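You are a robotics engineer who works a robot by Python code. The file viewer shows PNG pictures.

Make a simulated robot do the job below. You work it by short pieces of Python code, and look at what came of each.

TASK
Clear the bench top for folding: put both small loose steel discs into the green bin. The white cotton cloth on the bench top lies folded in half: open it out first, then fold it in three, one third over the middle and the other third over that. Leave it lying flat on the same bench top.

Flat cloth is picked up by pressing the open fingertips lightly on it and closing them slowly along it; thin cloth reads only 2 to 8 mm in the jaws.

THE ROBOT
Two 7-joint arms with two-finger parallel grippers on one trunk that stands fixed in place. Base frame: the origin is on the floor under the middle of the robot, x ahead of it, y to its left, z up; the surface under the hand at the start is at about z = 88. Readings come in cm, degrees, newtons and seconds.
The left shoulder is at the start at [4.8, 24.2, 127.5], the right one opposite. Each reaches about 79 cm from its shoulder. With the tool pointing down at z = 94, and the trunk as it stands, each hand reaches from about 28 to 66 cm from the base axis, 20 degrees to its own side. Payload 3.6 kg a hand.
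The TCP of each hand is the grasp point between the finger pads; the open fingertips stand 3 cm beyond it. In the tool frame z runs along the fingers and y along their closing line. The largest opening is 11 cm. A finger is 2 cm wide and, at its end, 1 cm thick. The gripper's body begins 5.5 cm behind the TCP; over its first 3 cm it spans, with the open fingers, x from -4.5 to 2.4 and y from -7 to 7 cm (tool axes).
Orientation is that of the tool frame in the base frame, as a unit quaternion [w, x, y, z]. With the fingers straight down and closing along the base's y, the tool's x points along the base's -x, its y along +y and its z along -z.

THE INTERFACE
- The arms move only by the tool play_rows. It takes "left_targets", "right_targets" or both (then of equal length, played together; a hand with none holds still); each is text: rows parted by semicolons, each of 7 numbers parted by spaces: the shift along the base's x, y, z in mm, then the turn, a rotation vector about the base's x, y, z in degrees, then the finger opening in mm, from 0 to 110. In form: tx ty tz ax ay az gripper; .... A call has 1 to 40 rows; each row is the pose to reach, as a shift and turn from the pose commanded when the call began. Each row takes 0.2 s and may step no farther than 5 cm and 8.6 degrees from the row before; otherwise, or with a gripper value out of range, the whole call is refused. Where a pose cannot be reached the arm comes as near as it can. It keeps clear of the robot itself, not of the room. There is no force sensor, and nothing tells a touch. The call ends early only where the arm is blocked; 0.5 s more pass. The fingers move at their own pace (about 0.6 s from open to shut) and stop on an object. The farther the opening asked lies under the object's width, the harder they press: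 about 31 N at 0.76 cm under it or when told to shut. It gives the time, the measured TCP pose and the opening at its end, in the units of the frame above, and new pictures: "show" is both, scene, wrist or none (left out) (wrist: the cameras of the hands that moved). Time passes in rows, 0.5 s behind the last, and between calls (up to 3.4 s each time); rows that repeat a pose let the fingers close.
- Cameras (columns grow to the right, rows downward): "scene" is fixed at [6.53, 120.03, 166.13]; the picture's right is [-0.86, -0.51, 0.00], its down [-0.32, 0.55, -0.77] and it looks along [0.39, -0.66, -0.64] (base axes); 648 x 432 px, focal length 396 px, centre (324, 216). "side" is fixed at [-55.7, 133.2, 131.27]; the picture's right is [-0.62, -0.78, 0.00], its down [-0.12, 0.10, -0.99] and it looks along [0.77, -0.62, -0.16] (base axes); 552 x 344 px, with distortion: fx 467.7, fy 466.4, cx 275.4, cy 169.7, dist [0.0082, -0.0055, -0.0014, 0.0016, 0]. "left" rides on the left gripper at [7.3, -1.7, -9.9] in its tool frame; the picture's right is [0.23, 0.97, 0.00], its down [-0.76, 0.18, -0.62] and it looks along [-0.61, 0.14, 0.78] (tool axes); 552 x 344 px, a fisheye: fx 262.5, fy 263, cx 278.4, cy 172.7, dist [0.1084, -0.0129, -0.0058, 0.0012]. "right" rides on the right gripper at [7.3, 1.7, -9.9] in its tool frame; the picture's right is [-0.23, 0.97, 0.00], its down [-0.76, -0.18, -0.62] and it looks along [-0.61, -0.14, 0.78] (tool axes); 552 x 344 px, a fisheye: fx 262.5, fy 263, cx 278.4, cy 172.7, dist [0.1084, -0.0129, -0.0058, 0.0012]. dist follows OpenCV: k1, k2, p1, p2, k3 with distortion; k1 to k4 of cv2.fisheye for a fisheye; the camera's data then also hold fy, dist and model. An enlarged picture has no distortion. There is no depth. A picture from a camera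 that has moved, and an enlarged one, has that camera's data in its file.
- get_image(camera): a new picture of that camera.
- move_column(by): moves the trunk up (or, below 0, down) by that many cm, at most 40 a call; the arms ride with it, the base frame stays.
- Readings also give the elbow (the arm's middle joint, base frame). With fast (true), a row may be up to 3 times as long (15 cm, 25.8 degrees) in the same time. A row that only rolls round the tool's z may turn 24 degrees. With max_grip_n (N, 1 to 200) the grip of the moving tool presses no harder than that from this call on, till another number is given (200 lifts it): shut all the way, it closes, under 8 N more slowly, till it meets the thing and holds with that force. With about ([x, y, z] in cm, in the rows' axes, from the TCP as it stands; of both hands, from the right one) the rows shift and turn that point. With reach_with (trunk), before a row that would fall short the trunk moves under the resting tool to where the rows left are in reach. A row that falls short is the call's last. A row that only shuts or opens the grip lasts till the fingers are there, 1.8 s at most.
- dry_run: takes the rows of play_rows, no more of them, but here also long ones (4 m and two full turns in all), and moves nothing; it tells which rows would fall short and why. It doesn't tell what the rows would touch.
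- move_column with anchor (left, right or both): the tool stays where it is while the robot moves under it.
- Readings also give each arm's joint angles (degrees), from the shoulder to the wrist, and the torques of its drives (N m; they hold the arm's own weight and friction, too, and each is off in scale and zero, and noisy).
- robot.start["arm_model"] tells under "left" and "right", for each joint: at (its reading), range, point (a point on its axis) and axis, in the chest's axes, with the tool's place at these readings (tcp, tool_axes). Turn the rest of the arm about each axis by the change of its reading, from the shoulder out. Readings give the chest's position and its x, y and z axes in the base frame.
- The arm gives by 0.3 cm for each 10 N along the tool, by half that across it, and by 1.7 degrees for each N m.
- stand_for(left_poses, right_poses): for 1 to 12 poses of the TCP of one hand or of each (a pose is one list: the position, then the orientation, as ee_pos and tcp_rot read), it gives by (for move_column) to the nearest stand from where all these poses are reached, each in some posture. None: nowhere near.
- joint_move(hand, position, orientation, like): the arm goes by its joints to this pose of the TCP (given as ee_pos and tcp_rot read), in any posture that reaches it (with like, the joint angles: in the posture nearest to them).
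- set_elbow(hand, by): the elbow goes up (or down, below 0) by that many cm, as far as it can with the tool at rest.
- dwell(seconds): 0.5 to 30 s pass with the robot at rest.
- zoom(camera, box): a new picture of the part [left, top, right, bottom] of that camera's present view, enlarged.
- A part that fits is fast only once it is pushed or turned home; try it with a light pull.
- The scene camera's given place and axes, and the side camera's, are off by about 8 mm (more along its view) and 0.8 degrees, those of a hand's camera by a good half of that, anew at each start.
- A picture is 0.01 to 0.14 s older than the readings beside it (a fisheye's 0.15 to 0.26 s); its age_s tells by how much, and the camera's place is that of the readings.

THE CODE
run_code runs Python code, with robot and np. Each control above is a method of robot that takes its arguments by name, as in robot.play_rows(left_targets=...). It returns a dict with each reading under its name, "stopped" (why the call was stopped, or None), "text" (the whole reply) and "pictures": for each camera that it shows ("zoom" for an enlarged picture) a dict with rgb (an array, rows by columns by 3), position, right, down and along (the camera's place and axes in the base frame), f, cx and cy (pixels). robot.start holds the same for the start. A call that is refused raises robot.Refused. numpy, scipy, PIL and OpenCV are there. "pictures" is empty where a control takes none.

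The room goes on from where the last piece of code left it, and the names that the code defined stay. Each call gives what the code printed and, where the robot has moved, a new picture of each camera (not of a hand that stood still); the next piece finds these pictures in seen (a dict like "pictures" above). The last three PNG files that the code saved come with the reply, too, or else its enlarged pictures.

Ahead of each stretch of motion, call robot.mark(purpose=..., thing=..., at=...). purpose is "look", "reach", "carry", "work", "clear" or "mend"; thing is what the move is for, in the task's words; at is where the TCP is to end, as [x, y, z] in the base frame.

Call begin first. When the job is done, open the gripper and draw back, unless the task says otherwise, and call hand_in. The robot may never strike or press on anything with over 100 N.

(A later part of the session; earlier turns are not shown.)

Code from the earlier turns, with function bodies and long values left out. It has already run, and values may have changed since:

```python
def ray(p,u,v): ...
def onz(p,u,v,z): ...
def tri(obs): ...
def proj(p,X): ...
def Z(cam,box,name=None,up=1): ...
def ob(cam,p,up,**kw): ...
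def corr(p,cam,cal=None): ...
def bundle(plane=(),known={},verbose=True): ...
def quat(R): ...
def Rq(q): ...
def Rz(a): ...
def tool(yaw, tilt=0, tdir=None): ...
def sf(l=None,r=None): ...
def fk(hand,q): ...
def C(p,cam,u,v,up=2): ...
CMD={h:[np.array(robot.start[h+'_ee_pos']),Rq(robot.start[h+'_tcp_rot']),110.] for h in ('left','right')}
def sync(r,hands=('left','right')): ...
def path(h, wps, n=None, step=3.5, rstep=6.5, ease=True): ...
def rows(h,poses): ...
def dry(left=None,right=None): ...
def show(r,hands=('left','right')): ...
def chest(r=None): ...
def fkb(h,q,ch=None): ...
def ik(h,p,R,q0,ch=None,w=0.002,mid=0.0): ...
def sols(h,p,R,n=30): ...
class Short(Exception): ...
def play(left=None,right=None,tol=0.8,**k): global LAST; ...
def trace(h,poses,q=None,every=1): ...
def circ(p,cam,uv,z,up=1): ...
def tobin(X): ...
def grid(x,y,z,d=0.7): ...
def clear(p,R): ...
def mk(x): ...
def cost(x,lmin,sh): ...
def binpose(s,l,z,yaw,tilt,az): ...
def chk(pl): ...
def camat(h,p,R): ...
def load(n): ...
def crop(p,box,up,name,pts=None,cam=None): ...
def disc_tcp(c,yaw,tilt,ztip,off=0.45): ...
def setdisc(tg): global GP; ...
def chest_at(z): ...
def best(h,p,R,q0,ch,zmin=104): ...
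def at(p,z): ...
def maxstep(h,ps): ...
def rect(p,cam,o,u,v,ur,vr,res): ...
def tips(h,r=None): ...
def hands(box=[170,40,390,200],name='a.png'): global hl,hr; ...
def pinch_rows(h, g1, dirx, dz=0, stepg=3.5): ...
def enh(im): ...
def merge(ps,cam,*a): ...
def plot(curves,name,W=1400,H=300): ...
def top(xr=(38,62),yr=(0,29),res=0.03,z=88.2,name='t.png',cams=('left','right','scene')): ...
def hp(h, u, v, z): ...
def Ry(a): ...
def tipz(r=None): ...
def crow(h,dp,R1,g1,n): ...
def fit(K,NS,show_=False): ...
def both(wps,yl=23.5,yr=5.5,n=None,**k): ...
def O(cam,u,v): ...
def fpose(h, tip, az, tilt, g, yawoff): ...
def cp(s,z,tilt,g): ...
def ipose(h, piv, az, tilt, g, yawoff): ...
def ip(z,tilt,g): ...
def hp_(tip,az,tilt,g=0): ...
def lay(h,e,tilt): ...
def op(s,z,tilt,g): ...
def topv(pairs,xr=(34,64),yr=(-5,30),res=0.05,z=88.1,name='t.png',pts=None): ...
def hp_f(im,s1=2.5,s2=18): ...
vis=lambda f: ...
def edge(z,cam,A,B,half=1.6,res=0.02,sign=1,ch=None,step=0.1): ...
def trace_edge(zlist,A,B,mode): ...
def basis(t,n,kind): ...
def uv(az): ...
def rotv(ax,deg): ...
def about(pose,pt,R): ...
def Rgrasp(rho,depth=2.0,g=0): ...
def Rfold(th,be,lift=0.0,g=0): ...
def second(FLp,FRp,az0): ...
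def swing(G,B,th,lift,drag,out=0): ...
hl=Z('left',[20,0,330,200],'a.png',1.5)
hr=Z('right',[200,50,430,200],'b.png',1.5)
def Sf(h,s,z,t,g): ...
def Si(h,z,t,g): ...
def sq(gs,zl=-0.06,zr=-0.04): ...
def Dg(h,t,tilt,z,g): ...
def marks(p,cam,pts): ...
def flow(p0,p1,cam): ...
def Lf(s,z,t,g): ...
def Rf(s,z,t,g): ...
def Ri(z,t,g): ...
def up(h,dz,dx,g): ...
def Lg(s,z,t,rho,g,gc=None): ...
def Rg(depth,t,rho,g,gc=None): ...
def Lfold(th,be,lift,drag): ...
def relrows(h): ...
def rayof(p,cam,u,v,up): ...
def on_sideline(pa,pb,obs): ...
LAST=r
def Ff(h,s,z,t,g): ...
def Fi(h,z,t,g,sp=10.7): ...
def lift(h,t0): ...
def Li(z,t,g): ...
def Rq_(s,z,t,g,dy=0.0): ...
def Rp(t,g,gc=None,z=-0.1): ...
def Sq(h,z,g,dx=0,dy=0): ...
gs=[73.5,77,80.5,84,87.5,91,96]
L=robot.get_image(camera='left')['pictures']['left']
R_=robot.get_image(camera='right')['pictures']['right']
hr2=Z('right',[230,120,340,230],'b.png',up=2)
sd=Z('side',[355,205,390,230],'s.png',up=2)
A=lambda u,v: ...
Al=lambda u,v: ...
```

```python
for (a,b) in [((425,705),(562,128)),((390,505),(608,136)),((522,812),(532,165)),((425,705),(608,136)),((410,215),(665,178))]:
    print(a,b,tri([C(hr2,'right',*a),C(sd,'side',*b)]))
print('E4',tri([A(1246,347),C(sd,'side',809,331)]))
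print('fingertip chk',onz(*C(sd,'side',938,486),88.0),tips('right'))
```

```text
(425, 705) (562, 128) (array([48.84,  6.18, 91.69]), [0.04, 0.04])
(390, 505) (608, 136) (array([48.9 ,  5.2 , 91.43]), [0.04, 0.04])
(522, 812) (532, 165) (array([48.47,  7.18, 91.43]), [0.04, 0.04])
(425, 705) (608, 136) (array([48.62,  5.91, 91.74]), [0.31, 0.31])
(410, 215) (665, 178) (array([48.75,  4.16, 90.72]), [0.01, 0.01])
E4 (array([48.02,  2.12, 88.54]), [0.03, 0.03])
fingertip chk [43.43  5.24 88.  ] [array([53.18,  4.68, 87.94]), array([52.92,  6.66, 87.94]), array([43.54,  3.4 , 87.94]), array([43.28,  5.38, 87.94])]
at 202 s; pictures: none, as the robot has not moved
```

```python
Rr=Sq('right',0,0)[1]
def PR(x,y,z,g): return np.array([x+0.15,y+0.2,88+3+z-0.12]),Rr,g
up=[PR(48.25,5.15,1.3,100),PR(48.4,5.4,3.2,100),PR(48.8,5.9,4.7,70),PR(49.1,6.2,5.0,35),PR(49.2,6.25,4.7,0),PR(49.2,6.25,4.1,0)]
dn=[PR(48.9,6.15,3.4,0),PR(48.4,5.95,2.75,0),PR(48.0,5.75,2.05,0),PR(47.75,5.6,1.4,0),PR(47.6,5.5,0.9,0),PR(47.58,5.45,0.55,0)]
d=dry(None,up+dn)
if d['text'].startswith('every'):
    robot.mark(purpose="work",thing="white cotton cloth (press the arch in the top flap flat)",at=[47.7,5.6,91.5])
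    r=play(None,up+dn)
    print(tipz())
    hands([130,10,430,230])
    sd=Z('side',[335,203,400,243],'s.png',up=2)
```

```text
every row is in reach
t 204.3 stopped None
right [47.75  5.57 91.53] err [ 0.02 -0.08  0.1 ] rot [0.08 0.09 0.04] w 0.0 elbow [40.83, -21.94, 116.64] 
  q [115.8, 1.1, -104.9, 86.0, -103.0, 91.4, 136.9] tau [15.7, 3.37, 6.24, -1.41, -0.11, -0.19, 0.1]
["right joints allow a turn about the tool's z of: [60.0, -310.0]"]
chest [8.17, -0.09, 110.88]
left tips [41.19 19.19 88.05] [50.82 20.6  88.07]
right tips [47.82  5.58 88.53] [47.67  5.56 88.53]
None
at 204 s; pictures: scene, right, side, a.png, s.png
```

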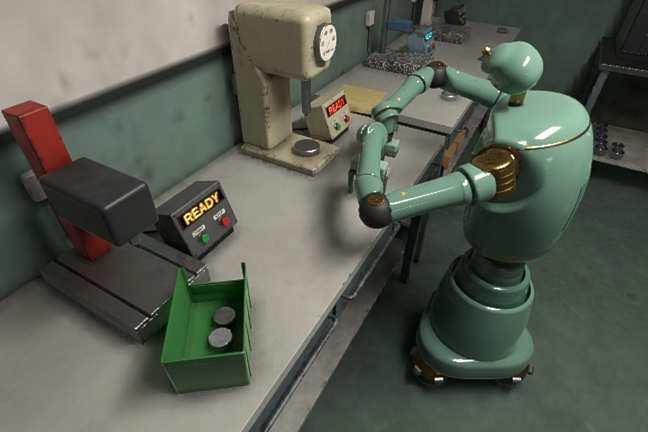

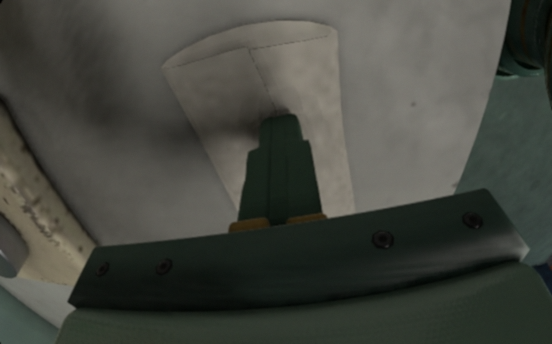

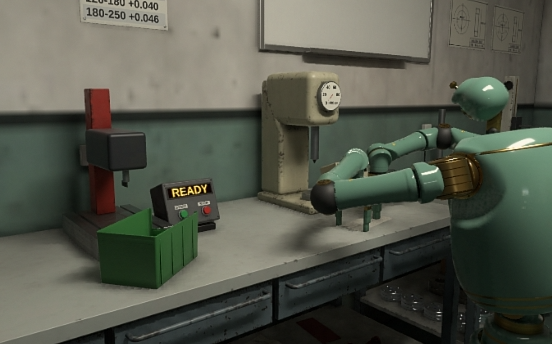

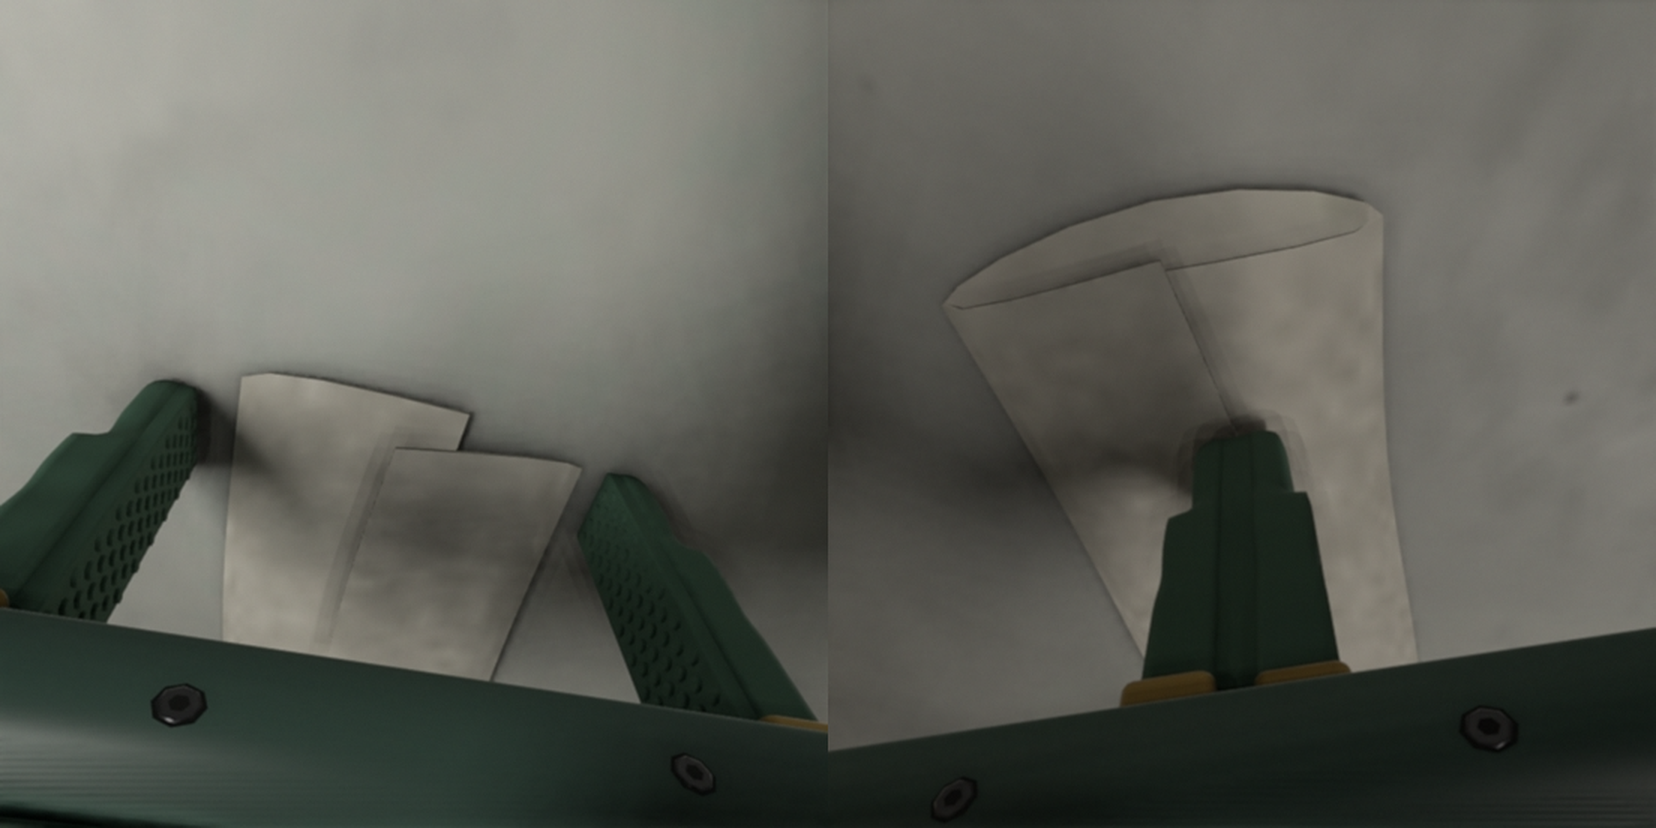

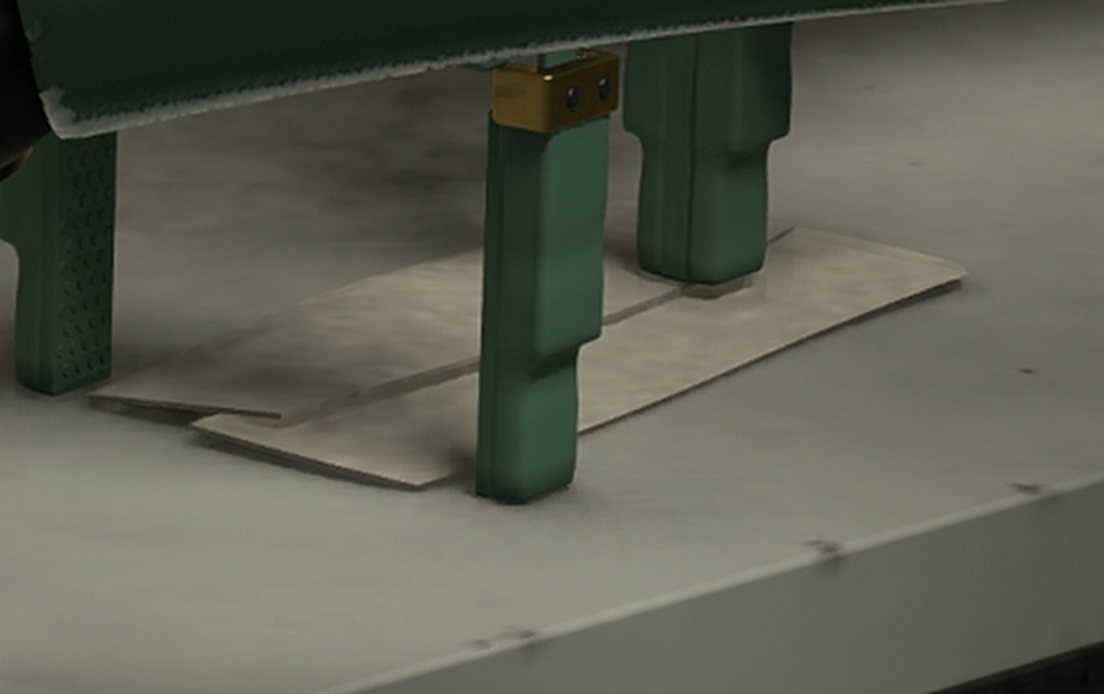

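```python
A=lambda u,v:(corr(hr,'right'),(u-828+.5)/1.5-.5,(v+.5)/1.5-.5)
Al=lambda u,v:(corr(hl,'left'),(u+.5)/1.5-.5,(v+.5)/1.5-.5)
def meas(dl,dr,z=88.25):
    P={}
    for nm,(u,v) in dl.items(): P[nm]=onz(*Al(u,v),z)
    for nm,(u,v) in dr.items(): P[nm]=onz(*A(u,v),z)
    for k,p in P.items(): print(k,np.round(p[:2],2),' s %.2f t %.2f'%(p@uv(8),p@uv(98)))
    return P
P=meas(dict(B0=(242,377),A0=(469,413),E0=(396,449),D0=(581,467),Eh=(335,640),Bh=(222,640),Dh=(492,680)),
       dict(E4=(1160,261),D4=(943,303),B4=(1383,214),C4=(1150,202),E3=(1236,428),D3=(1050,490),D2=(1145,660),B3=(1387,440),B2=(1417,660)))
```

```text
B0 [41.93 20.76]  s 44.41 t 14.72
A0 [46.77 21.74]  s 49.34 t 15.02
E0 [45.57 20.34]  s 47.96 t 13.80
D0 [49.79 21.46]  s 52.29 t 14.32
Eh [46.05 13.87]  s 47.53 t 7.33
Bh [42.95 12.68]  s 44.29 t 6.58
Dh [51.14 13.92]  s 52.58 t 6.67
E4 [49.02  0.88]  s 48.67 t -5.95
D4 [53.52  1.25]  s 53.17 t -6.21
B4 [44.75  0.47]  s 44.38 t -5.76
C4 [49.04 -0.11]  s 48.55 t -6.94
E3 [47.87  4.49]  s 48.03 t -2.21
D3 [52.6   5.72]  s 52.88 t -1.66
D2 [51.38 11.95]  s 52.54 t 4.68
B3 [44.39  5.11]  s 44.67 t -1.11
B2 [42.98 12.72]  s 44.33 t 6.62
at 204 s; pictures: none, as the robot has not moved
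```

```python
robot.mark(purpose="work",thing="white cotton cloth (draw the two folds in to a third)",at=[46.0,20.0,90.85])
gs=[88,81,74,68,63,58]
r=play([Sq('left',-0.15,g,dx=0.02*(i+1)) for i,g in enumerate(gs)],None)
print(tipz())
hands([130,10,430,230])
sd=Z('side',[335,203,400,243],'s.png',up=2)
```

```text
t 206.7 stopped None
left [46.02 19.87 90.99] err [-0.1  -0.1   0.14] rot [ 0.   -0.45  0.67] w 5.69 elbow [32.99, 44.85, 103.94] 
  q [85.2, 46.6, -69.0, 117.6, 128.6, -128.4, 32.6] tau [9.22, 0.86, 5.29, -0.49, 0.11, 0.03, -0.1]
["left joints allow a turn about the tool's z of: [230.0, -180.0]"]
chest [8.15, -0.09, 110.88]
left tips [43.13 19.43 87.99] [48.91 20.31 87.99]
right tips [47.79  5.56 88.53] [47.63  5.54 88.53]
None
at 207 s; pictures: scene, left, side, a.png, s.png
```

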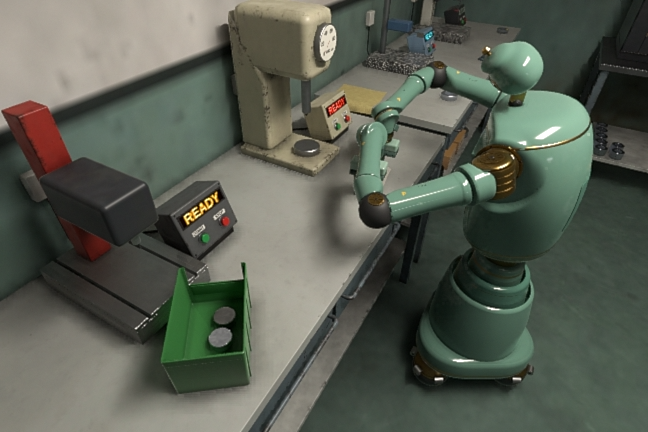

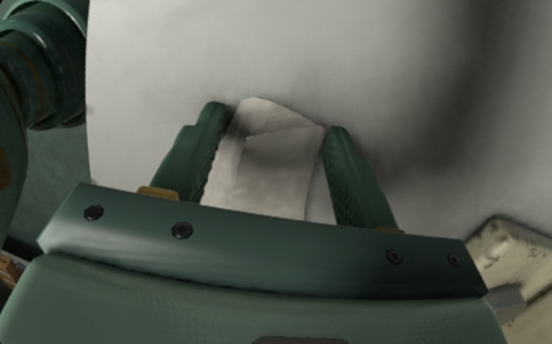

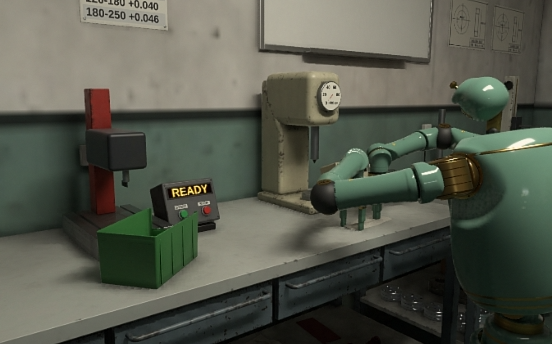

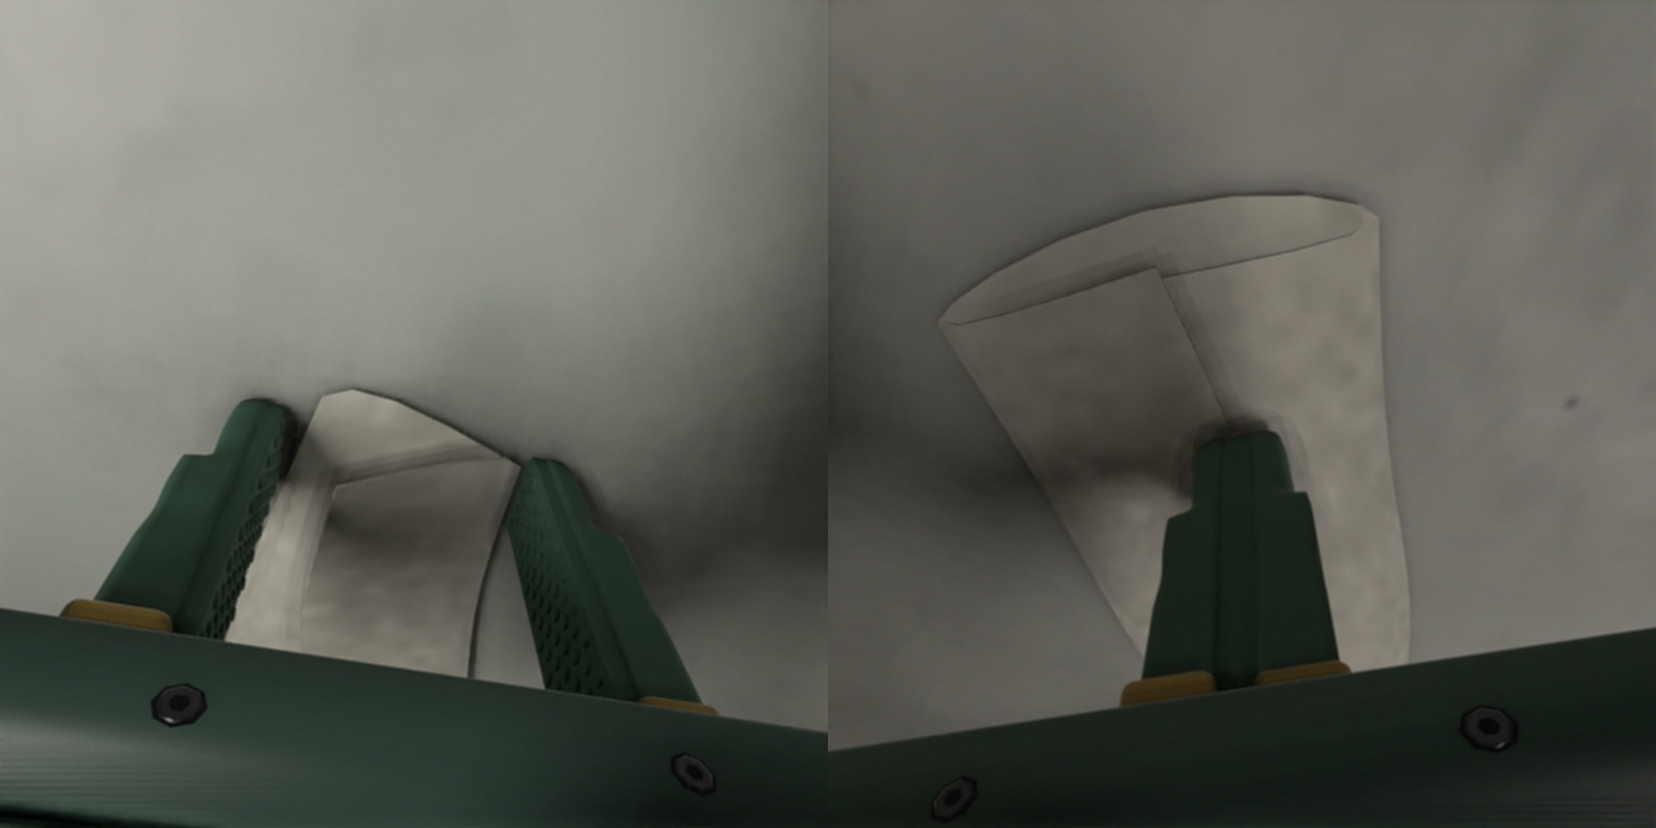

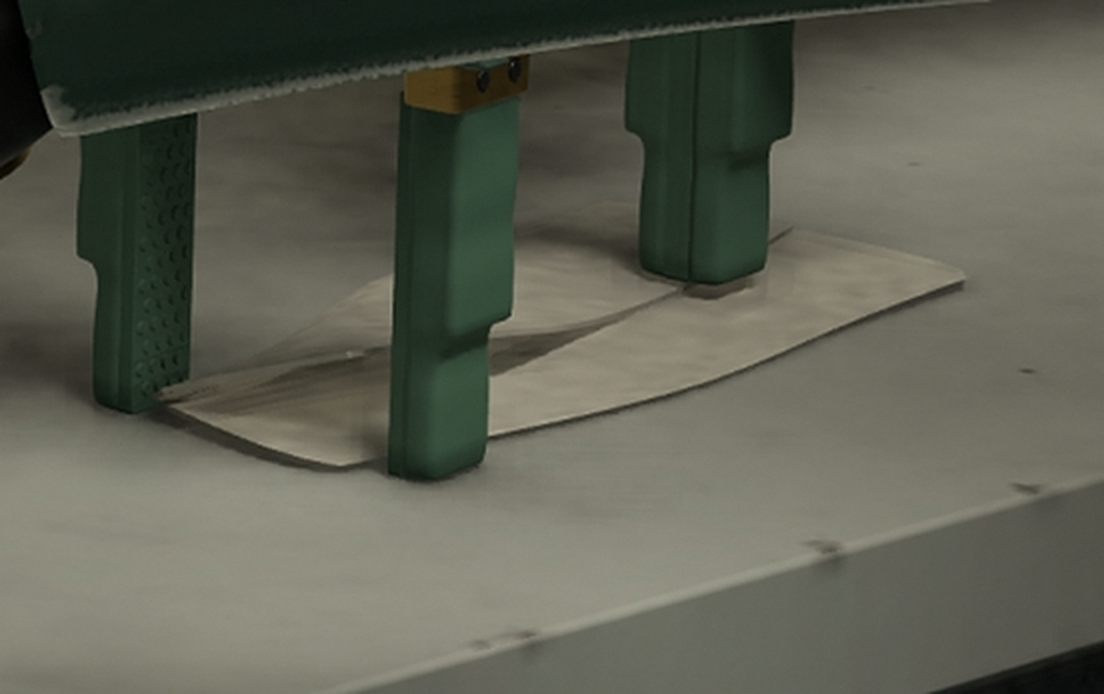

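```python
robot.mark(purpose="clear",thing="white cotton cloth (ease the fingers off the folds)",at=[46.1,20.0,90.85])
gs=[61.5,65,68.5,72,76,80,85]
r=play([Sq('left',-0.15,g,dx=0.12) for i,g in enumerate(gs)],None)
hands([130,10,430,230])
sd=Z('side',[335,203,400,243],'s.png',up=2)
```

```text
t 208.9 stopped None
left [46.05 19.89 90.99] err [-0.07 -0.08  0.14] rot [ 0.   -0.45  0.67] w 8.45 elbow [32.99, 44.85, 103.94] 
  q [85.3, 46.6, -69.1, 117.6, 128.6, -128.3, 32.6] tau [8.89, 0.67, 5.1, 0.04, 0.17, 0.33, -0.17]
["left joints allow a turn about the tool's z of: [230.0, -180.0]"]
chest [8.17, -0.08, 110.88]
at 209 s; pictures: scene, left, side, a.png, s.png
```

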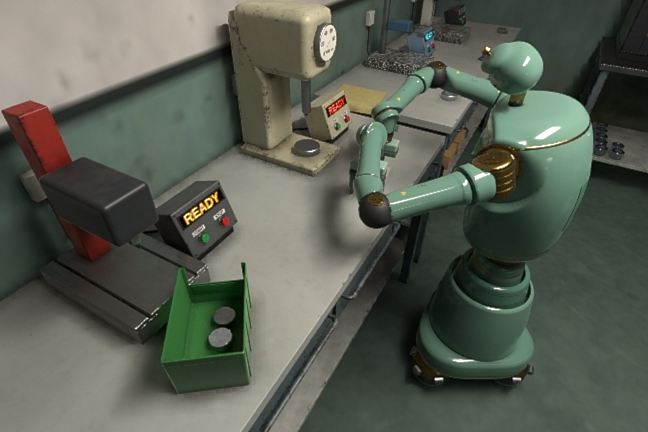

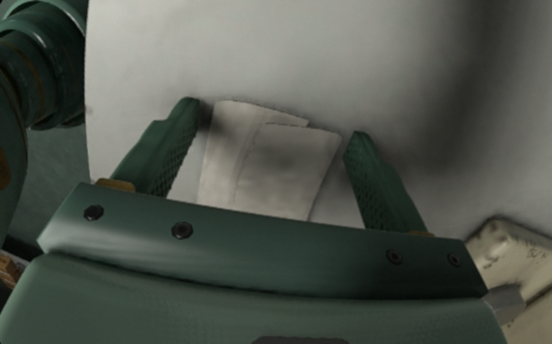

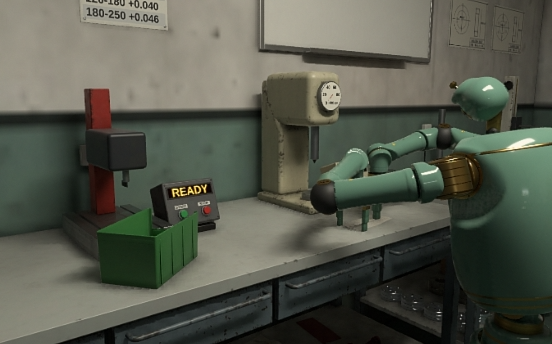

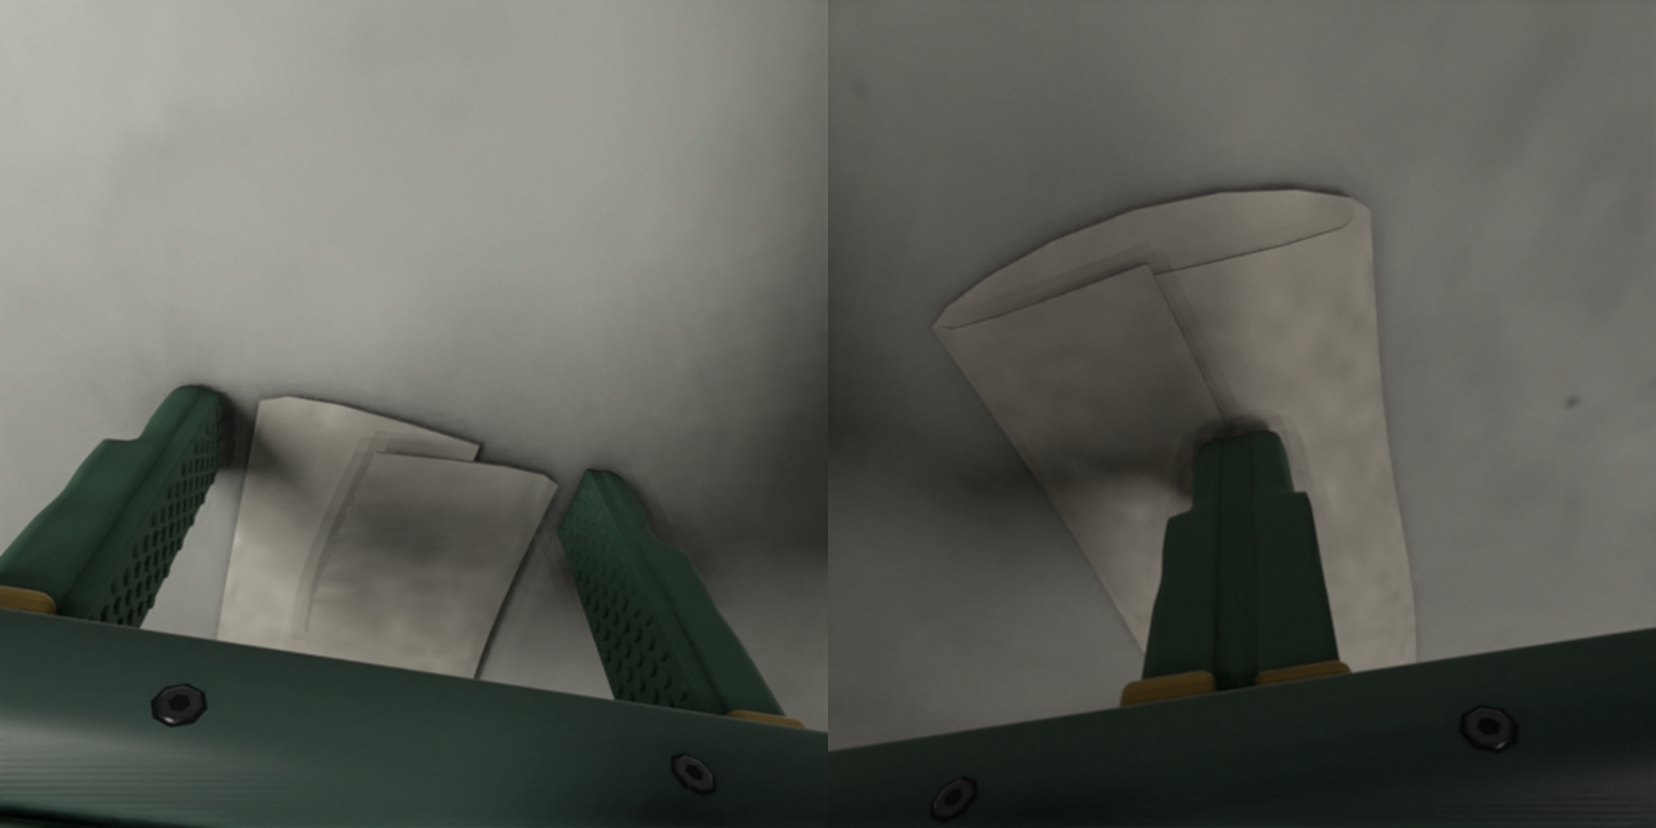

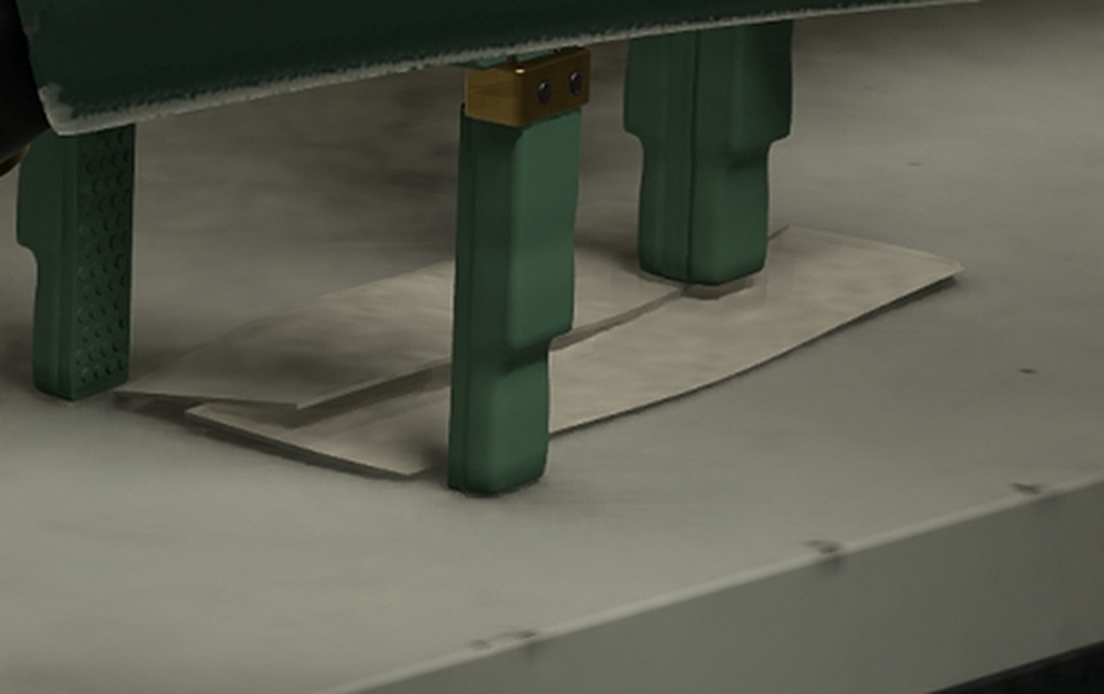

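```python
P=meas(dict(B0=(259,402),A0=(480,444),E0=(377,452),D0=(557,485),Eh=(308,630),B1=(236,530),Bh=(217,638),D1=(505,600),Dh=(476,678)),
       dict(E4=(1147,264),D4=(932,327),B4=(1370,209),C4=(1140,208),E3=(1225,428),D3=(1050,497),D2=(1145,660),B3=(1389,440),B2=(1416,660)))
```

```text
B0 [42.58 20.53]  s 45.03 t 14.41
A0 [47.54 21.38]  s 50.05 t 14.55
E0 [45.4  20.32]  s 47.79 t 13.81
D0 [49.74 21.07]  s 52.19 t 13.94
Eh [45.44 14.17]  s 46.97 t 7.71
B1 [42.79 16.95]  s 44.73 t 10.83
Bh [43.03 12.88]  s 44.41 t 6.77
D1 [50.27 17.29]  s 52.18 t 10.13
Dh [50.91 14.04]  s 52.37 t 6.82
E4 [49.26  0.91]  s 48.91 t -5.96
D4 [53.9   1.68]  s 53.61 t -5.84
B4 [44.98  0.36]  s 44.59 t -5.90
C4 [49.22 -0.04]  s 48.73 t -6.89
E3 [48.1   4.46]  s 48.25 t -2.28
D3 [52.62  5.91]  s 52.93 t -1.47
D2 [51.35 11.93]  s 52.51 t 4.67
B3 [44.32  5.11]  s 44.60 t -1.11
B2 [42.99 12.7 ]  s 44.34 t 6.60
at 209 s; pictures: none, as the robot has not moved
```

```python
def S2(h,s,t,z,g):
    off=np.array([0.07,0.08,0]) if h=='left' else np.array([0.14,0.18,0])
    p=s*uv(8)+t*uv(98);p=np.array([p[0],p[1],91+z])+off
    return p,Sq(h,0,0)[1],g
for h in ('left','right'):
    p=np.array(LAST[h+'_ee_pos']);print(h,p@uv(8),p@uv(98),CMD[h][0])
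TL,TR=9.8,-2.7
pr=[S2('right',48.08,-1.15,1.0,0),S2('right',48.08,-1.15,2.0,0),S2('right',48.2,-1.5,2.6,20),S2('right',48.45,-2.1,2.6,65),S2('right',48.65,TR,2.1,108),S2('right',48.65,TR,1.2,108),S2('right',48.65,TR,0.4,108),S2('right',48.65,TR,-0.15,108)]
pl=[S2('left',48.42,13.3,0.2,92),S2('left',48.42,13.1,0.6,100),S2('left',48.45,12.4,0.8,100),S2('left',48.5,11.4,0.8,100),S2('left',48.52,10.4,0.7,100),S2('left',48.55,TL,0.5,100),S2('left',48.55,TL,0.15,100),S2('left',48.55,TL,-0.15,100)]
d=dry(pl,pr)
print(robot.start['arm_model']['left'].keys())
```

```text
left 48.36999754364501 13.287510588058826 [46.12 19.97 90.85]
right 48.04068909338271 -1.1269389659333722 [47.73  5.65 91.43]
every row is in reach
dict_keys(['at', 'range', 'point', 'axis', 'slides', 'tcp', 'tool_axes'])
at 209 s; pictures: scene, side
```

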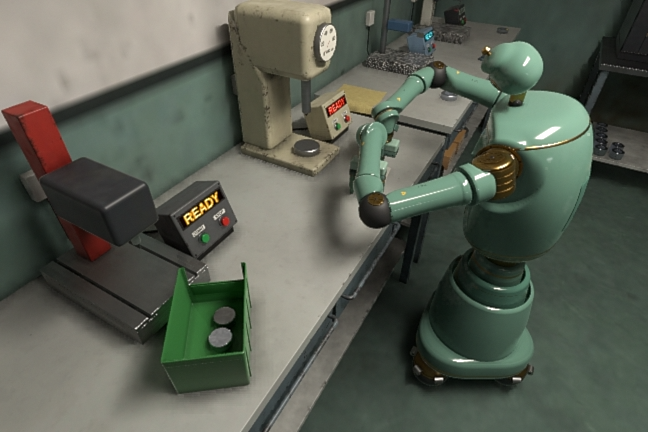

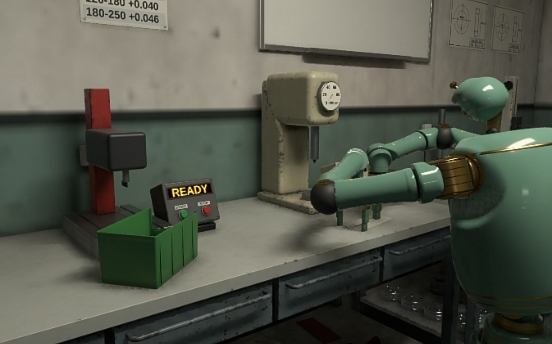

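```python
Z('side',[300,135,420,240],'s.png',up=2);Z('scene',[330,90,440,210],'b.png',up=2);
am=robot.start['arm_model']
print(LAST.keys())
```

```text
dict_keys(['stopped', 'text', 'time', 'left_ee_pos', 'left_tcp_rot', 'left_gripper_width', 'left_joint angles', 'left_joint torques', 'left_elbow', 'right_ee_pos', 'right_tcp_rot', 'right_gripper_width', 'right_joint angles', 'right_joint torques', 'right_elbow', "left joints allow a turn about the tool's z of", 'trunk travel left (down, up)', 'chest position', 'chest axes', 'pictures'])
at 209 s; pictures: s.png, b.png
```

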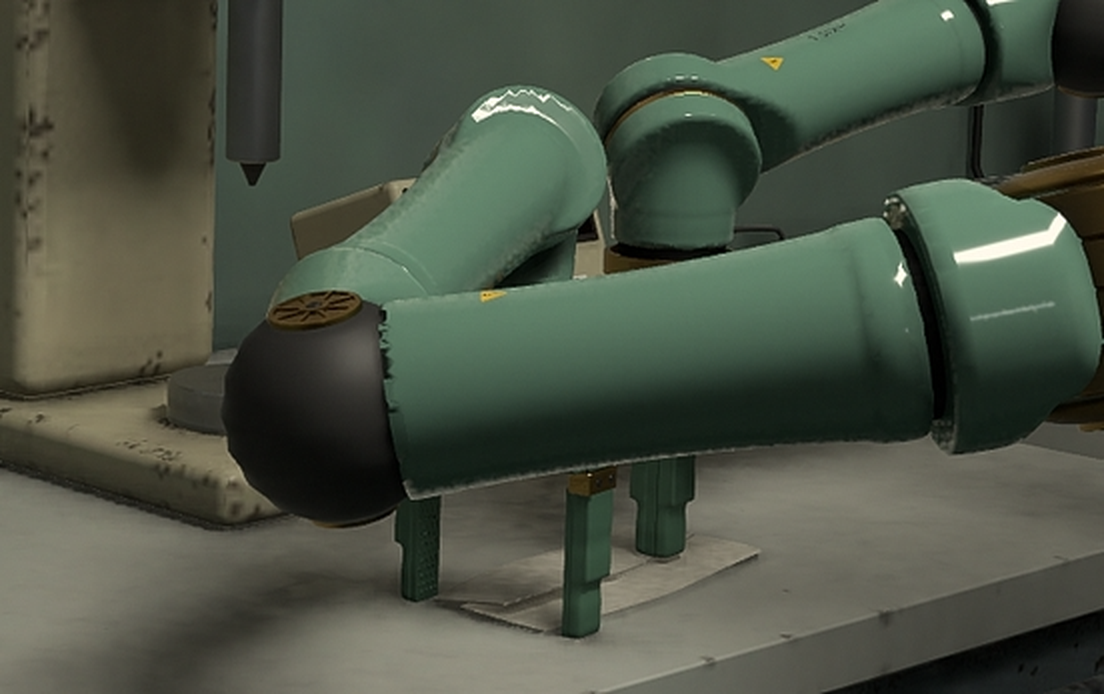

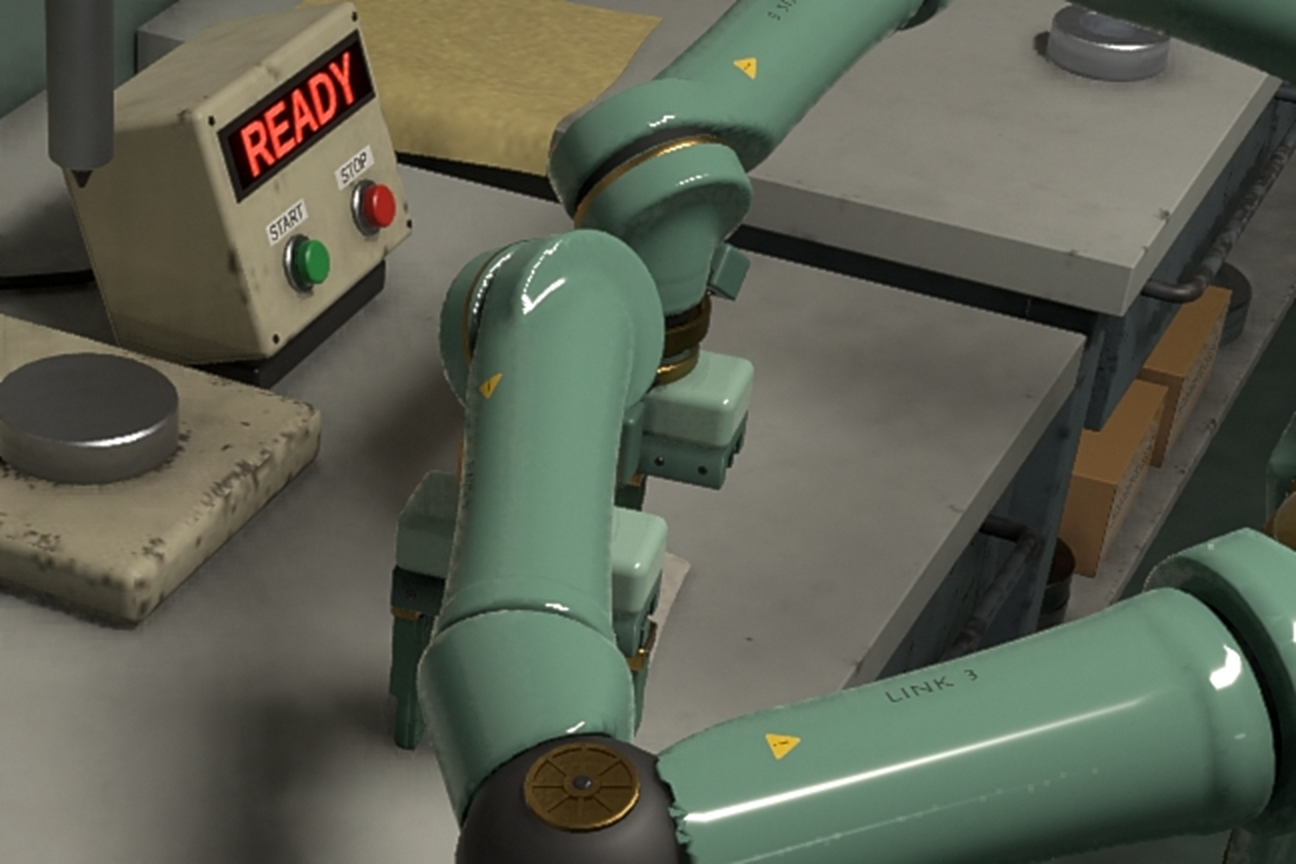

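```python
robot.mark(purpose="reach",thing="white cotton cloth (both folded edges, wider part)",at=[float(v) for v in np.round(pr[-1][0],1)])
r=play(pl,pr)
print(tipz())
hands([130,10,430,230])
sd=Z('side',[335,203,400,243],'s.png',up=2)
```

```text
t 211.0 stopped None
left [46.75 16.57 90.97] err [-0.03  0.03  0.12] rot [ 0.   -0.45  0.67] w 9.95 elbow [34.89, 42.31, 104.63] 
  q [87.4, 40.5, -71.6, 114.5, 127.9, -127.8, 35.6] tau [9.98, 0.94, 5.04, 0.58, 0.54, 0.1, 0.04]
right [48.58  4.21 90.95] err [-0.11 -0.07  0.1 ] rot [-0.16 -0.01  0.04] w 10.79 elbow [40.71, -22.85, 116.45] 
  q [115.4, 3.0, -105.7, 86.3, -103.4, 90.9, 135.5] tau [15.27, 3.51, 5.57, -1.72, -0.14, -0.12, 0.05]
["left joints allow a turn about the tool's z of: [230.0, -180.0]", "right joints allow a turn about the tool's z of: [40.0, -300.0]"]
chest [8.17, -0.09, 110.9]
left tips [41.75 15.81 87.97] [51.75 17.33 87.97]
right tips [54.01  4.92 87.95] [43.15  3.48 87.95]
None
at 211 s; pictures: scene, right, left, side, a.png, s.png
```

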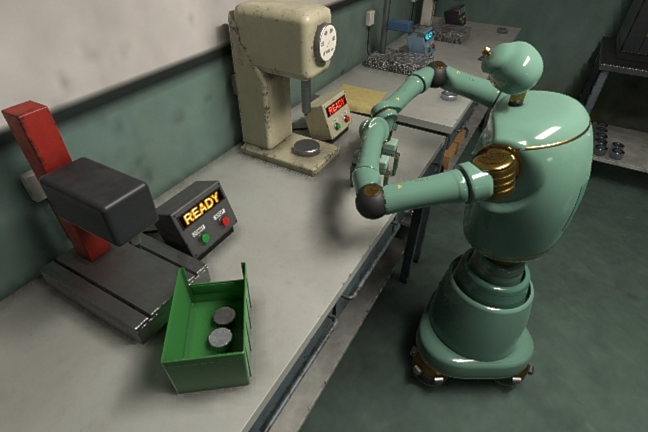

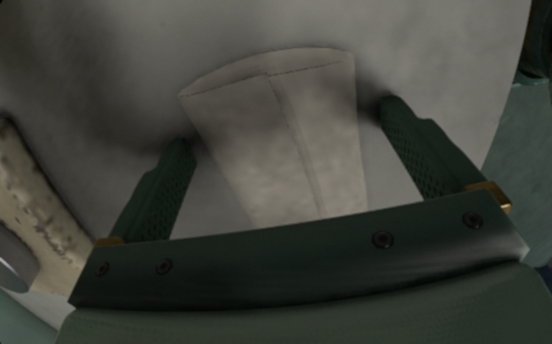

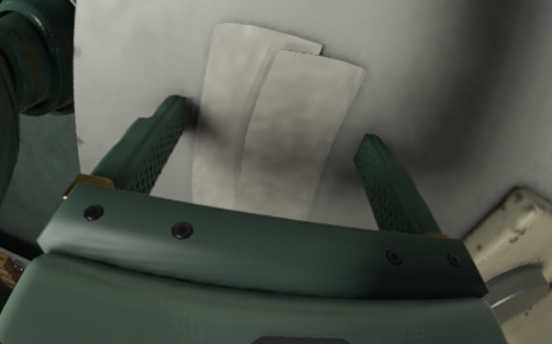

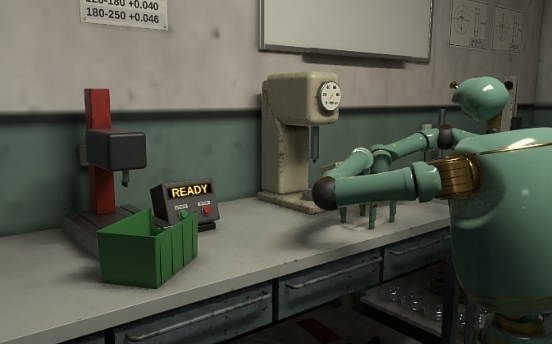

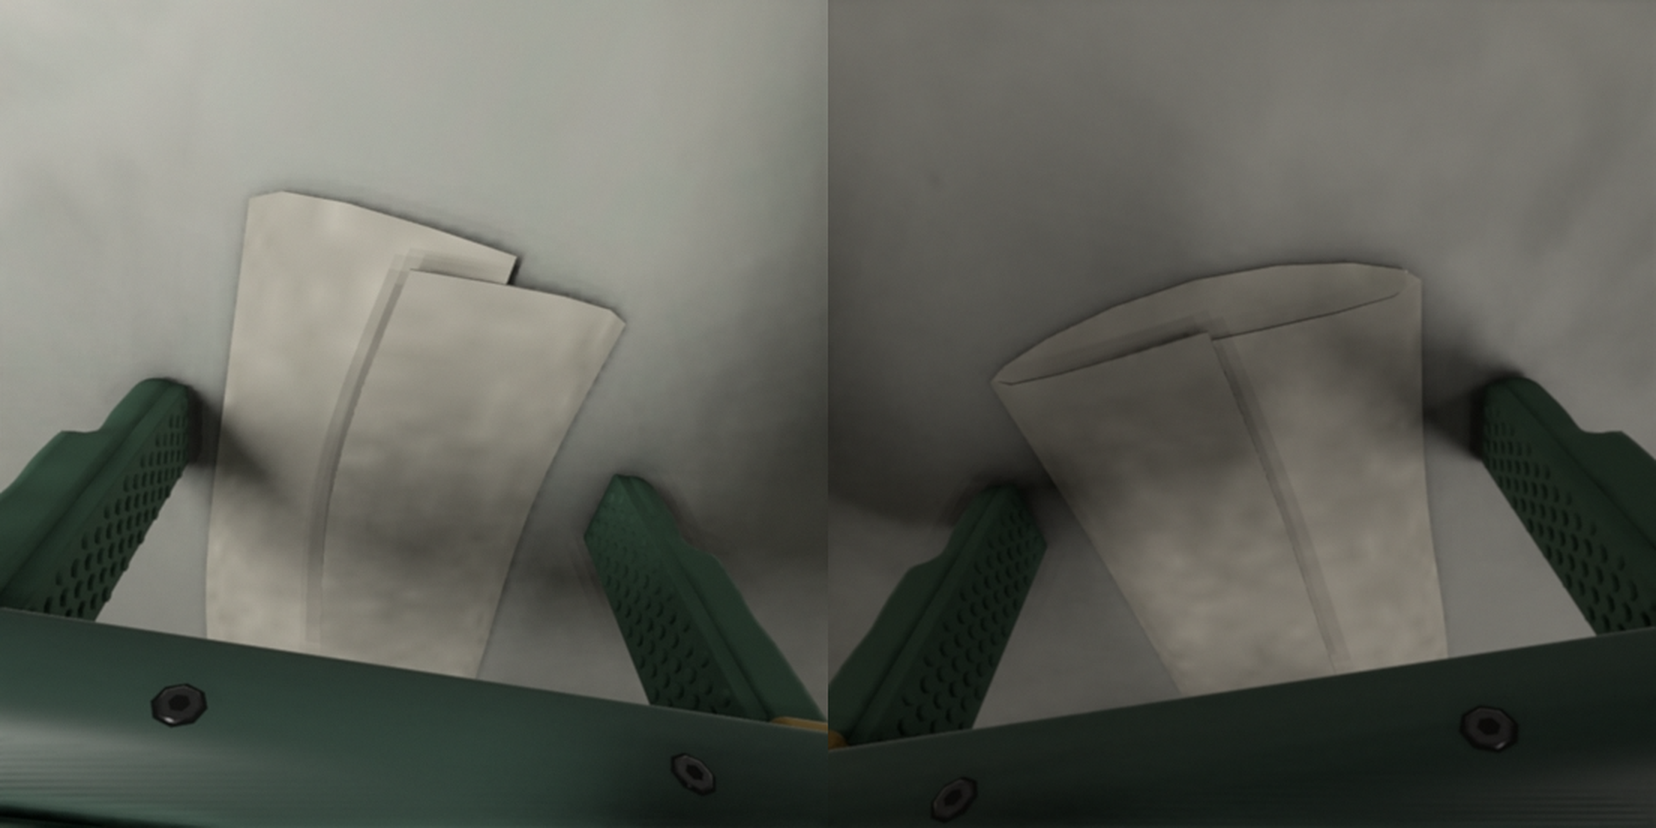

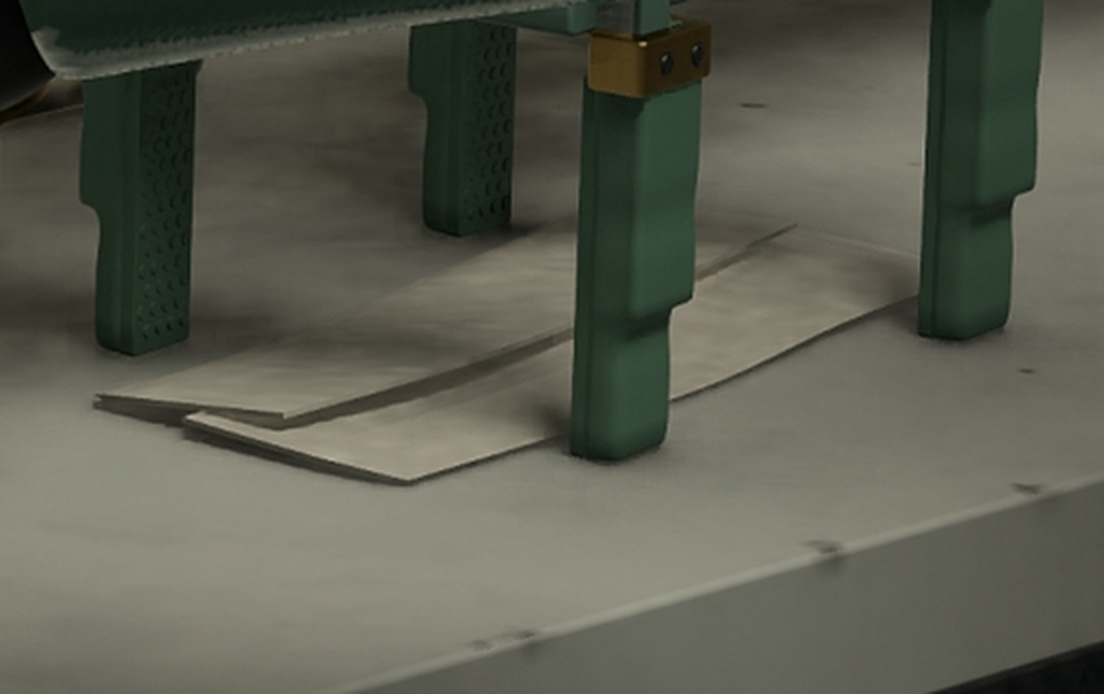

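```python
P=meas(dict(B0=(250,197),A0=(516,257),E0=(412,271),D0=(626,323),E1=(335,480),B1=(217,450),B2=(206,636),D1=(530,520),D2=(477,678),E2=(321,645)),
       dict(E4=(1209,333),D4=(992,382),B4=(1421,277),C4=(1210,278),E3=(1292,525),D3=(1110,565),D2r=(1182,693),B3=(1429,510),B2r=(1448,655)))
```

```text
B0 [42.16 20.62]  s 44.62 t 14.55
A0 [47.08 21.49]  s 49.62 t 14.73
E0 [45.33 20.54]  s 47.75 t 14.03
D0 [49.73 21.22]  s 52.20 t 14.09
E1 [45.3  15.57]  s 47.03 t 9.11
B1 [42.52 15.34]  s 44.24 t 9.28
B2 [43.3   9.12]  s 44.15 t 3.01
D1 [50.24 16.25]  s 52.01 t 9.10
D2 [51.57 10.34]  s 52.50 t 3.06
E2 [46.57  9.99]  s 47.51 t 3.41
E4 [49.1   0.79]  s 48.73 t -6.05
D4 [53.78  1.37]  s 53.45 t -6.12
B4 [44.96  0.13]  s 44.54 t -6.13
C4 [48.96 -0.22]  s 48.45 t -7.03
E3 [47.6  5.6]  s 47.92 t -1.08
D3 [52.39  6.42]  s 52.77 t -0.93
D2r [51.26 11.65]  s 52.38 t 4.40
B3 [44.26  5.46]  s 44.59 t -0.75
B2r [43.16 10.67]  s 44.22 t 4.56
at 211 s; pictures: none, as the robot has not moved
```

```python
robot.mark(purpose="work",thing="white cotton cloth (draw the two folds in to a third)",at=[float(v) for v in np.round(S2('right',48.55,TR,-0.15,64)[0],1)])
gl=[92,85,79,74,70,67,64];gr=[98,90,84,78,73,68,64]
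r=play([S2('left',48.55-0.15*(i+1)/7,TL,-0.15,g) for i,g in enumerate(gl)],[S2('right',48.65-0.1*(i+1)/7,TR,-0.15,g) for i,g in enumerate(gr)])
print(tipz())
hands([130,10,430,230])
sd=Z('side',[335,203,400,243],'s.png',up=2)
```

```text
t 213.7 stopped None
left [46.57 16.43 91.03] err [-0.07 -0.09  0.18] rot [ 0.   -0.45  0.6 ] w 6.34 elbow [34.89, 42.31, 104.63] 
  q [87.5, 40.5, -71.8, 114.9, 127.9, -127.7, 35.8] tau [10.15, 0.86, 5.33, -0.4, -0.21, -0.09, 0.05]
right [48.55  4.25 90.94] err [-0.04 -0.01  0.09] rot [-0.24 -0.1   0.04] w 6.4 elbow [40.71, -22.85, 116.45] 
  q [115.5, 2.9, -105.8, 86.4, -103.5, 91.1, 135.7] tau [14.88, 3.16, 5.32, -0.89, 0.1, 0.31, 0.06]
["left joints allow a turn about the tool's z of: [230.0, -180.0]", "right joints allow a turn about the tool's z of: [40.0, -300.0]"]
chest [8.15, -0.09, 110.89]
left tips [43.36 15.94 88.03] [49.78 16.92 88.03]
right tips [51.81  4.67 87.94] [45.3   3.81 87.94]
None
at 214 s; pictures: scene, right, left, side, a.png, s.png
```

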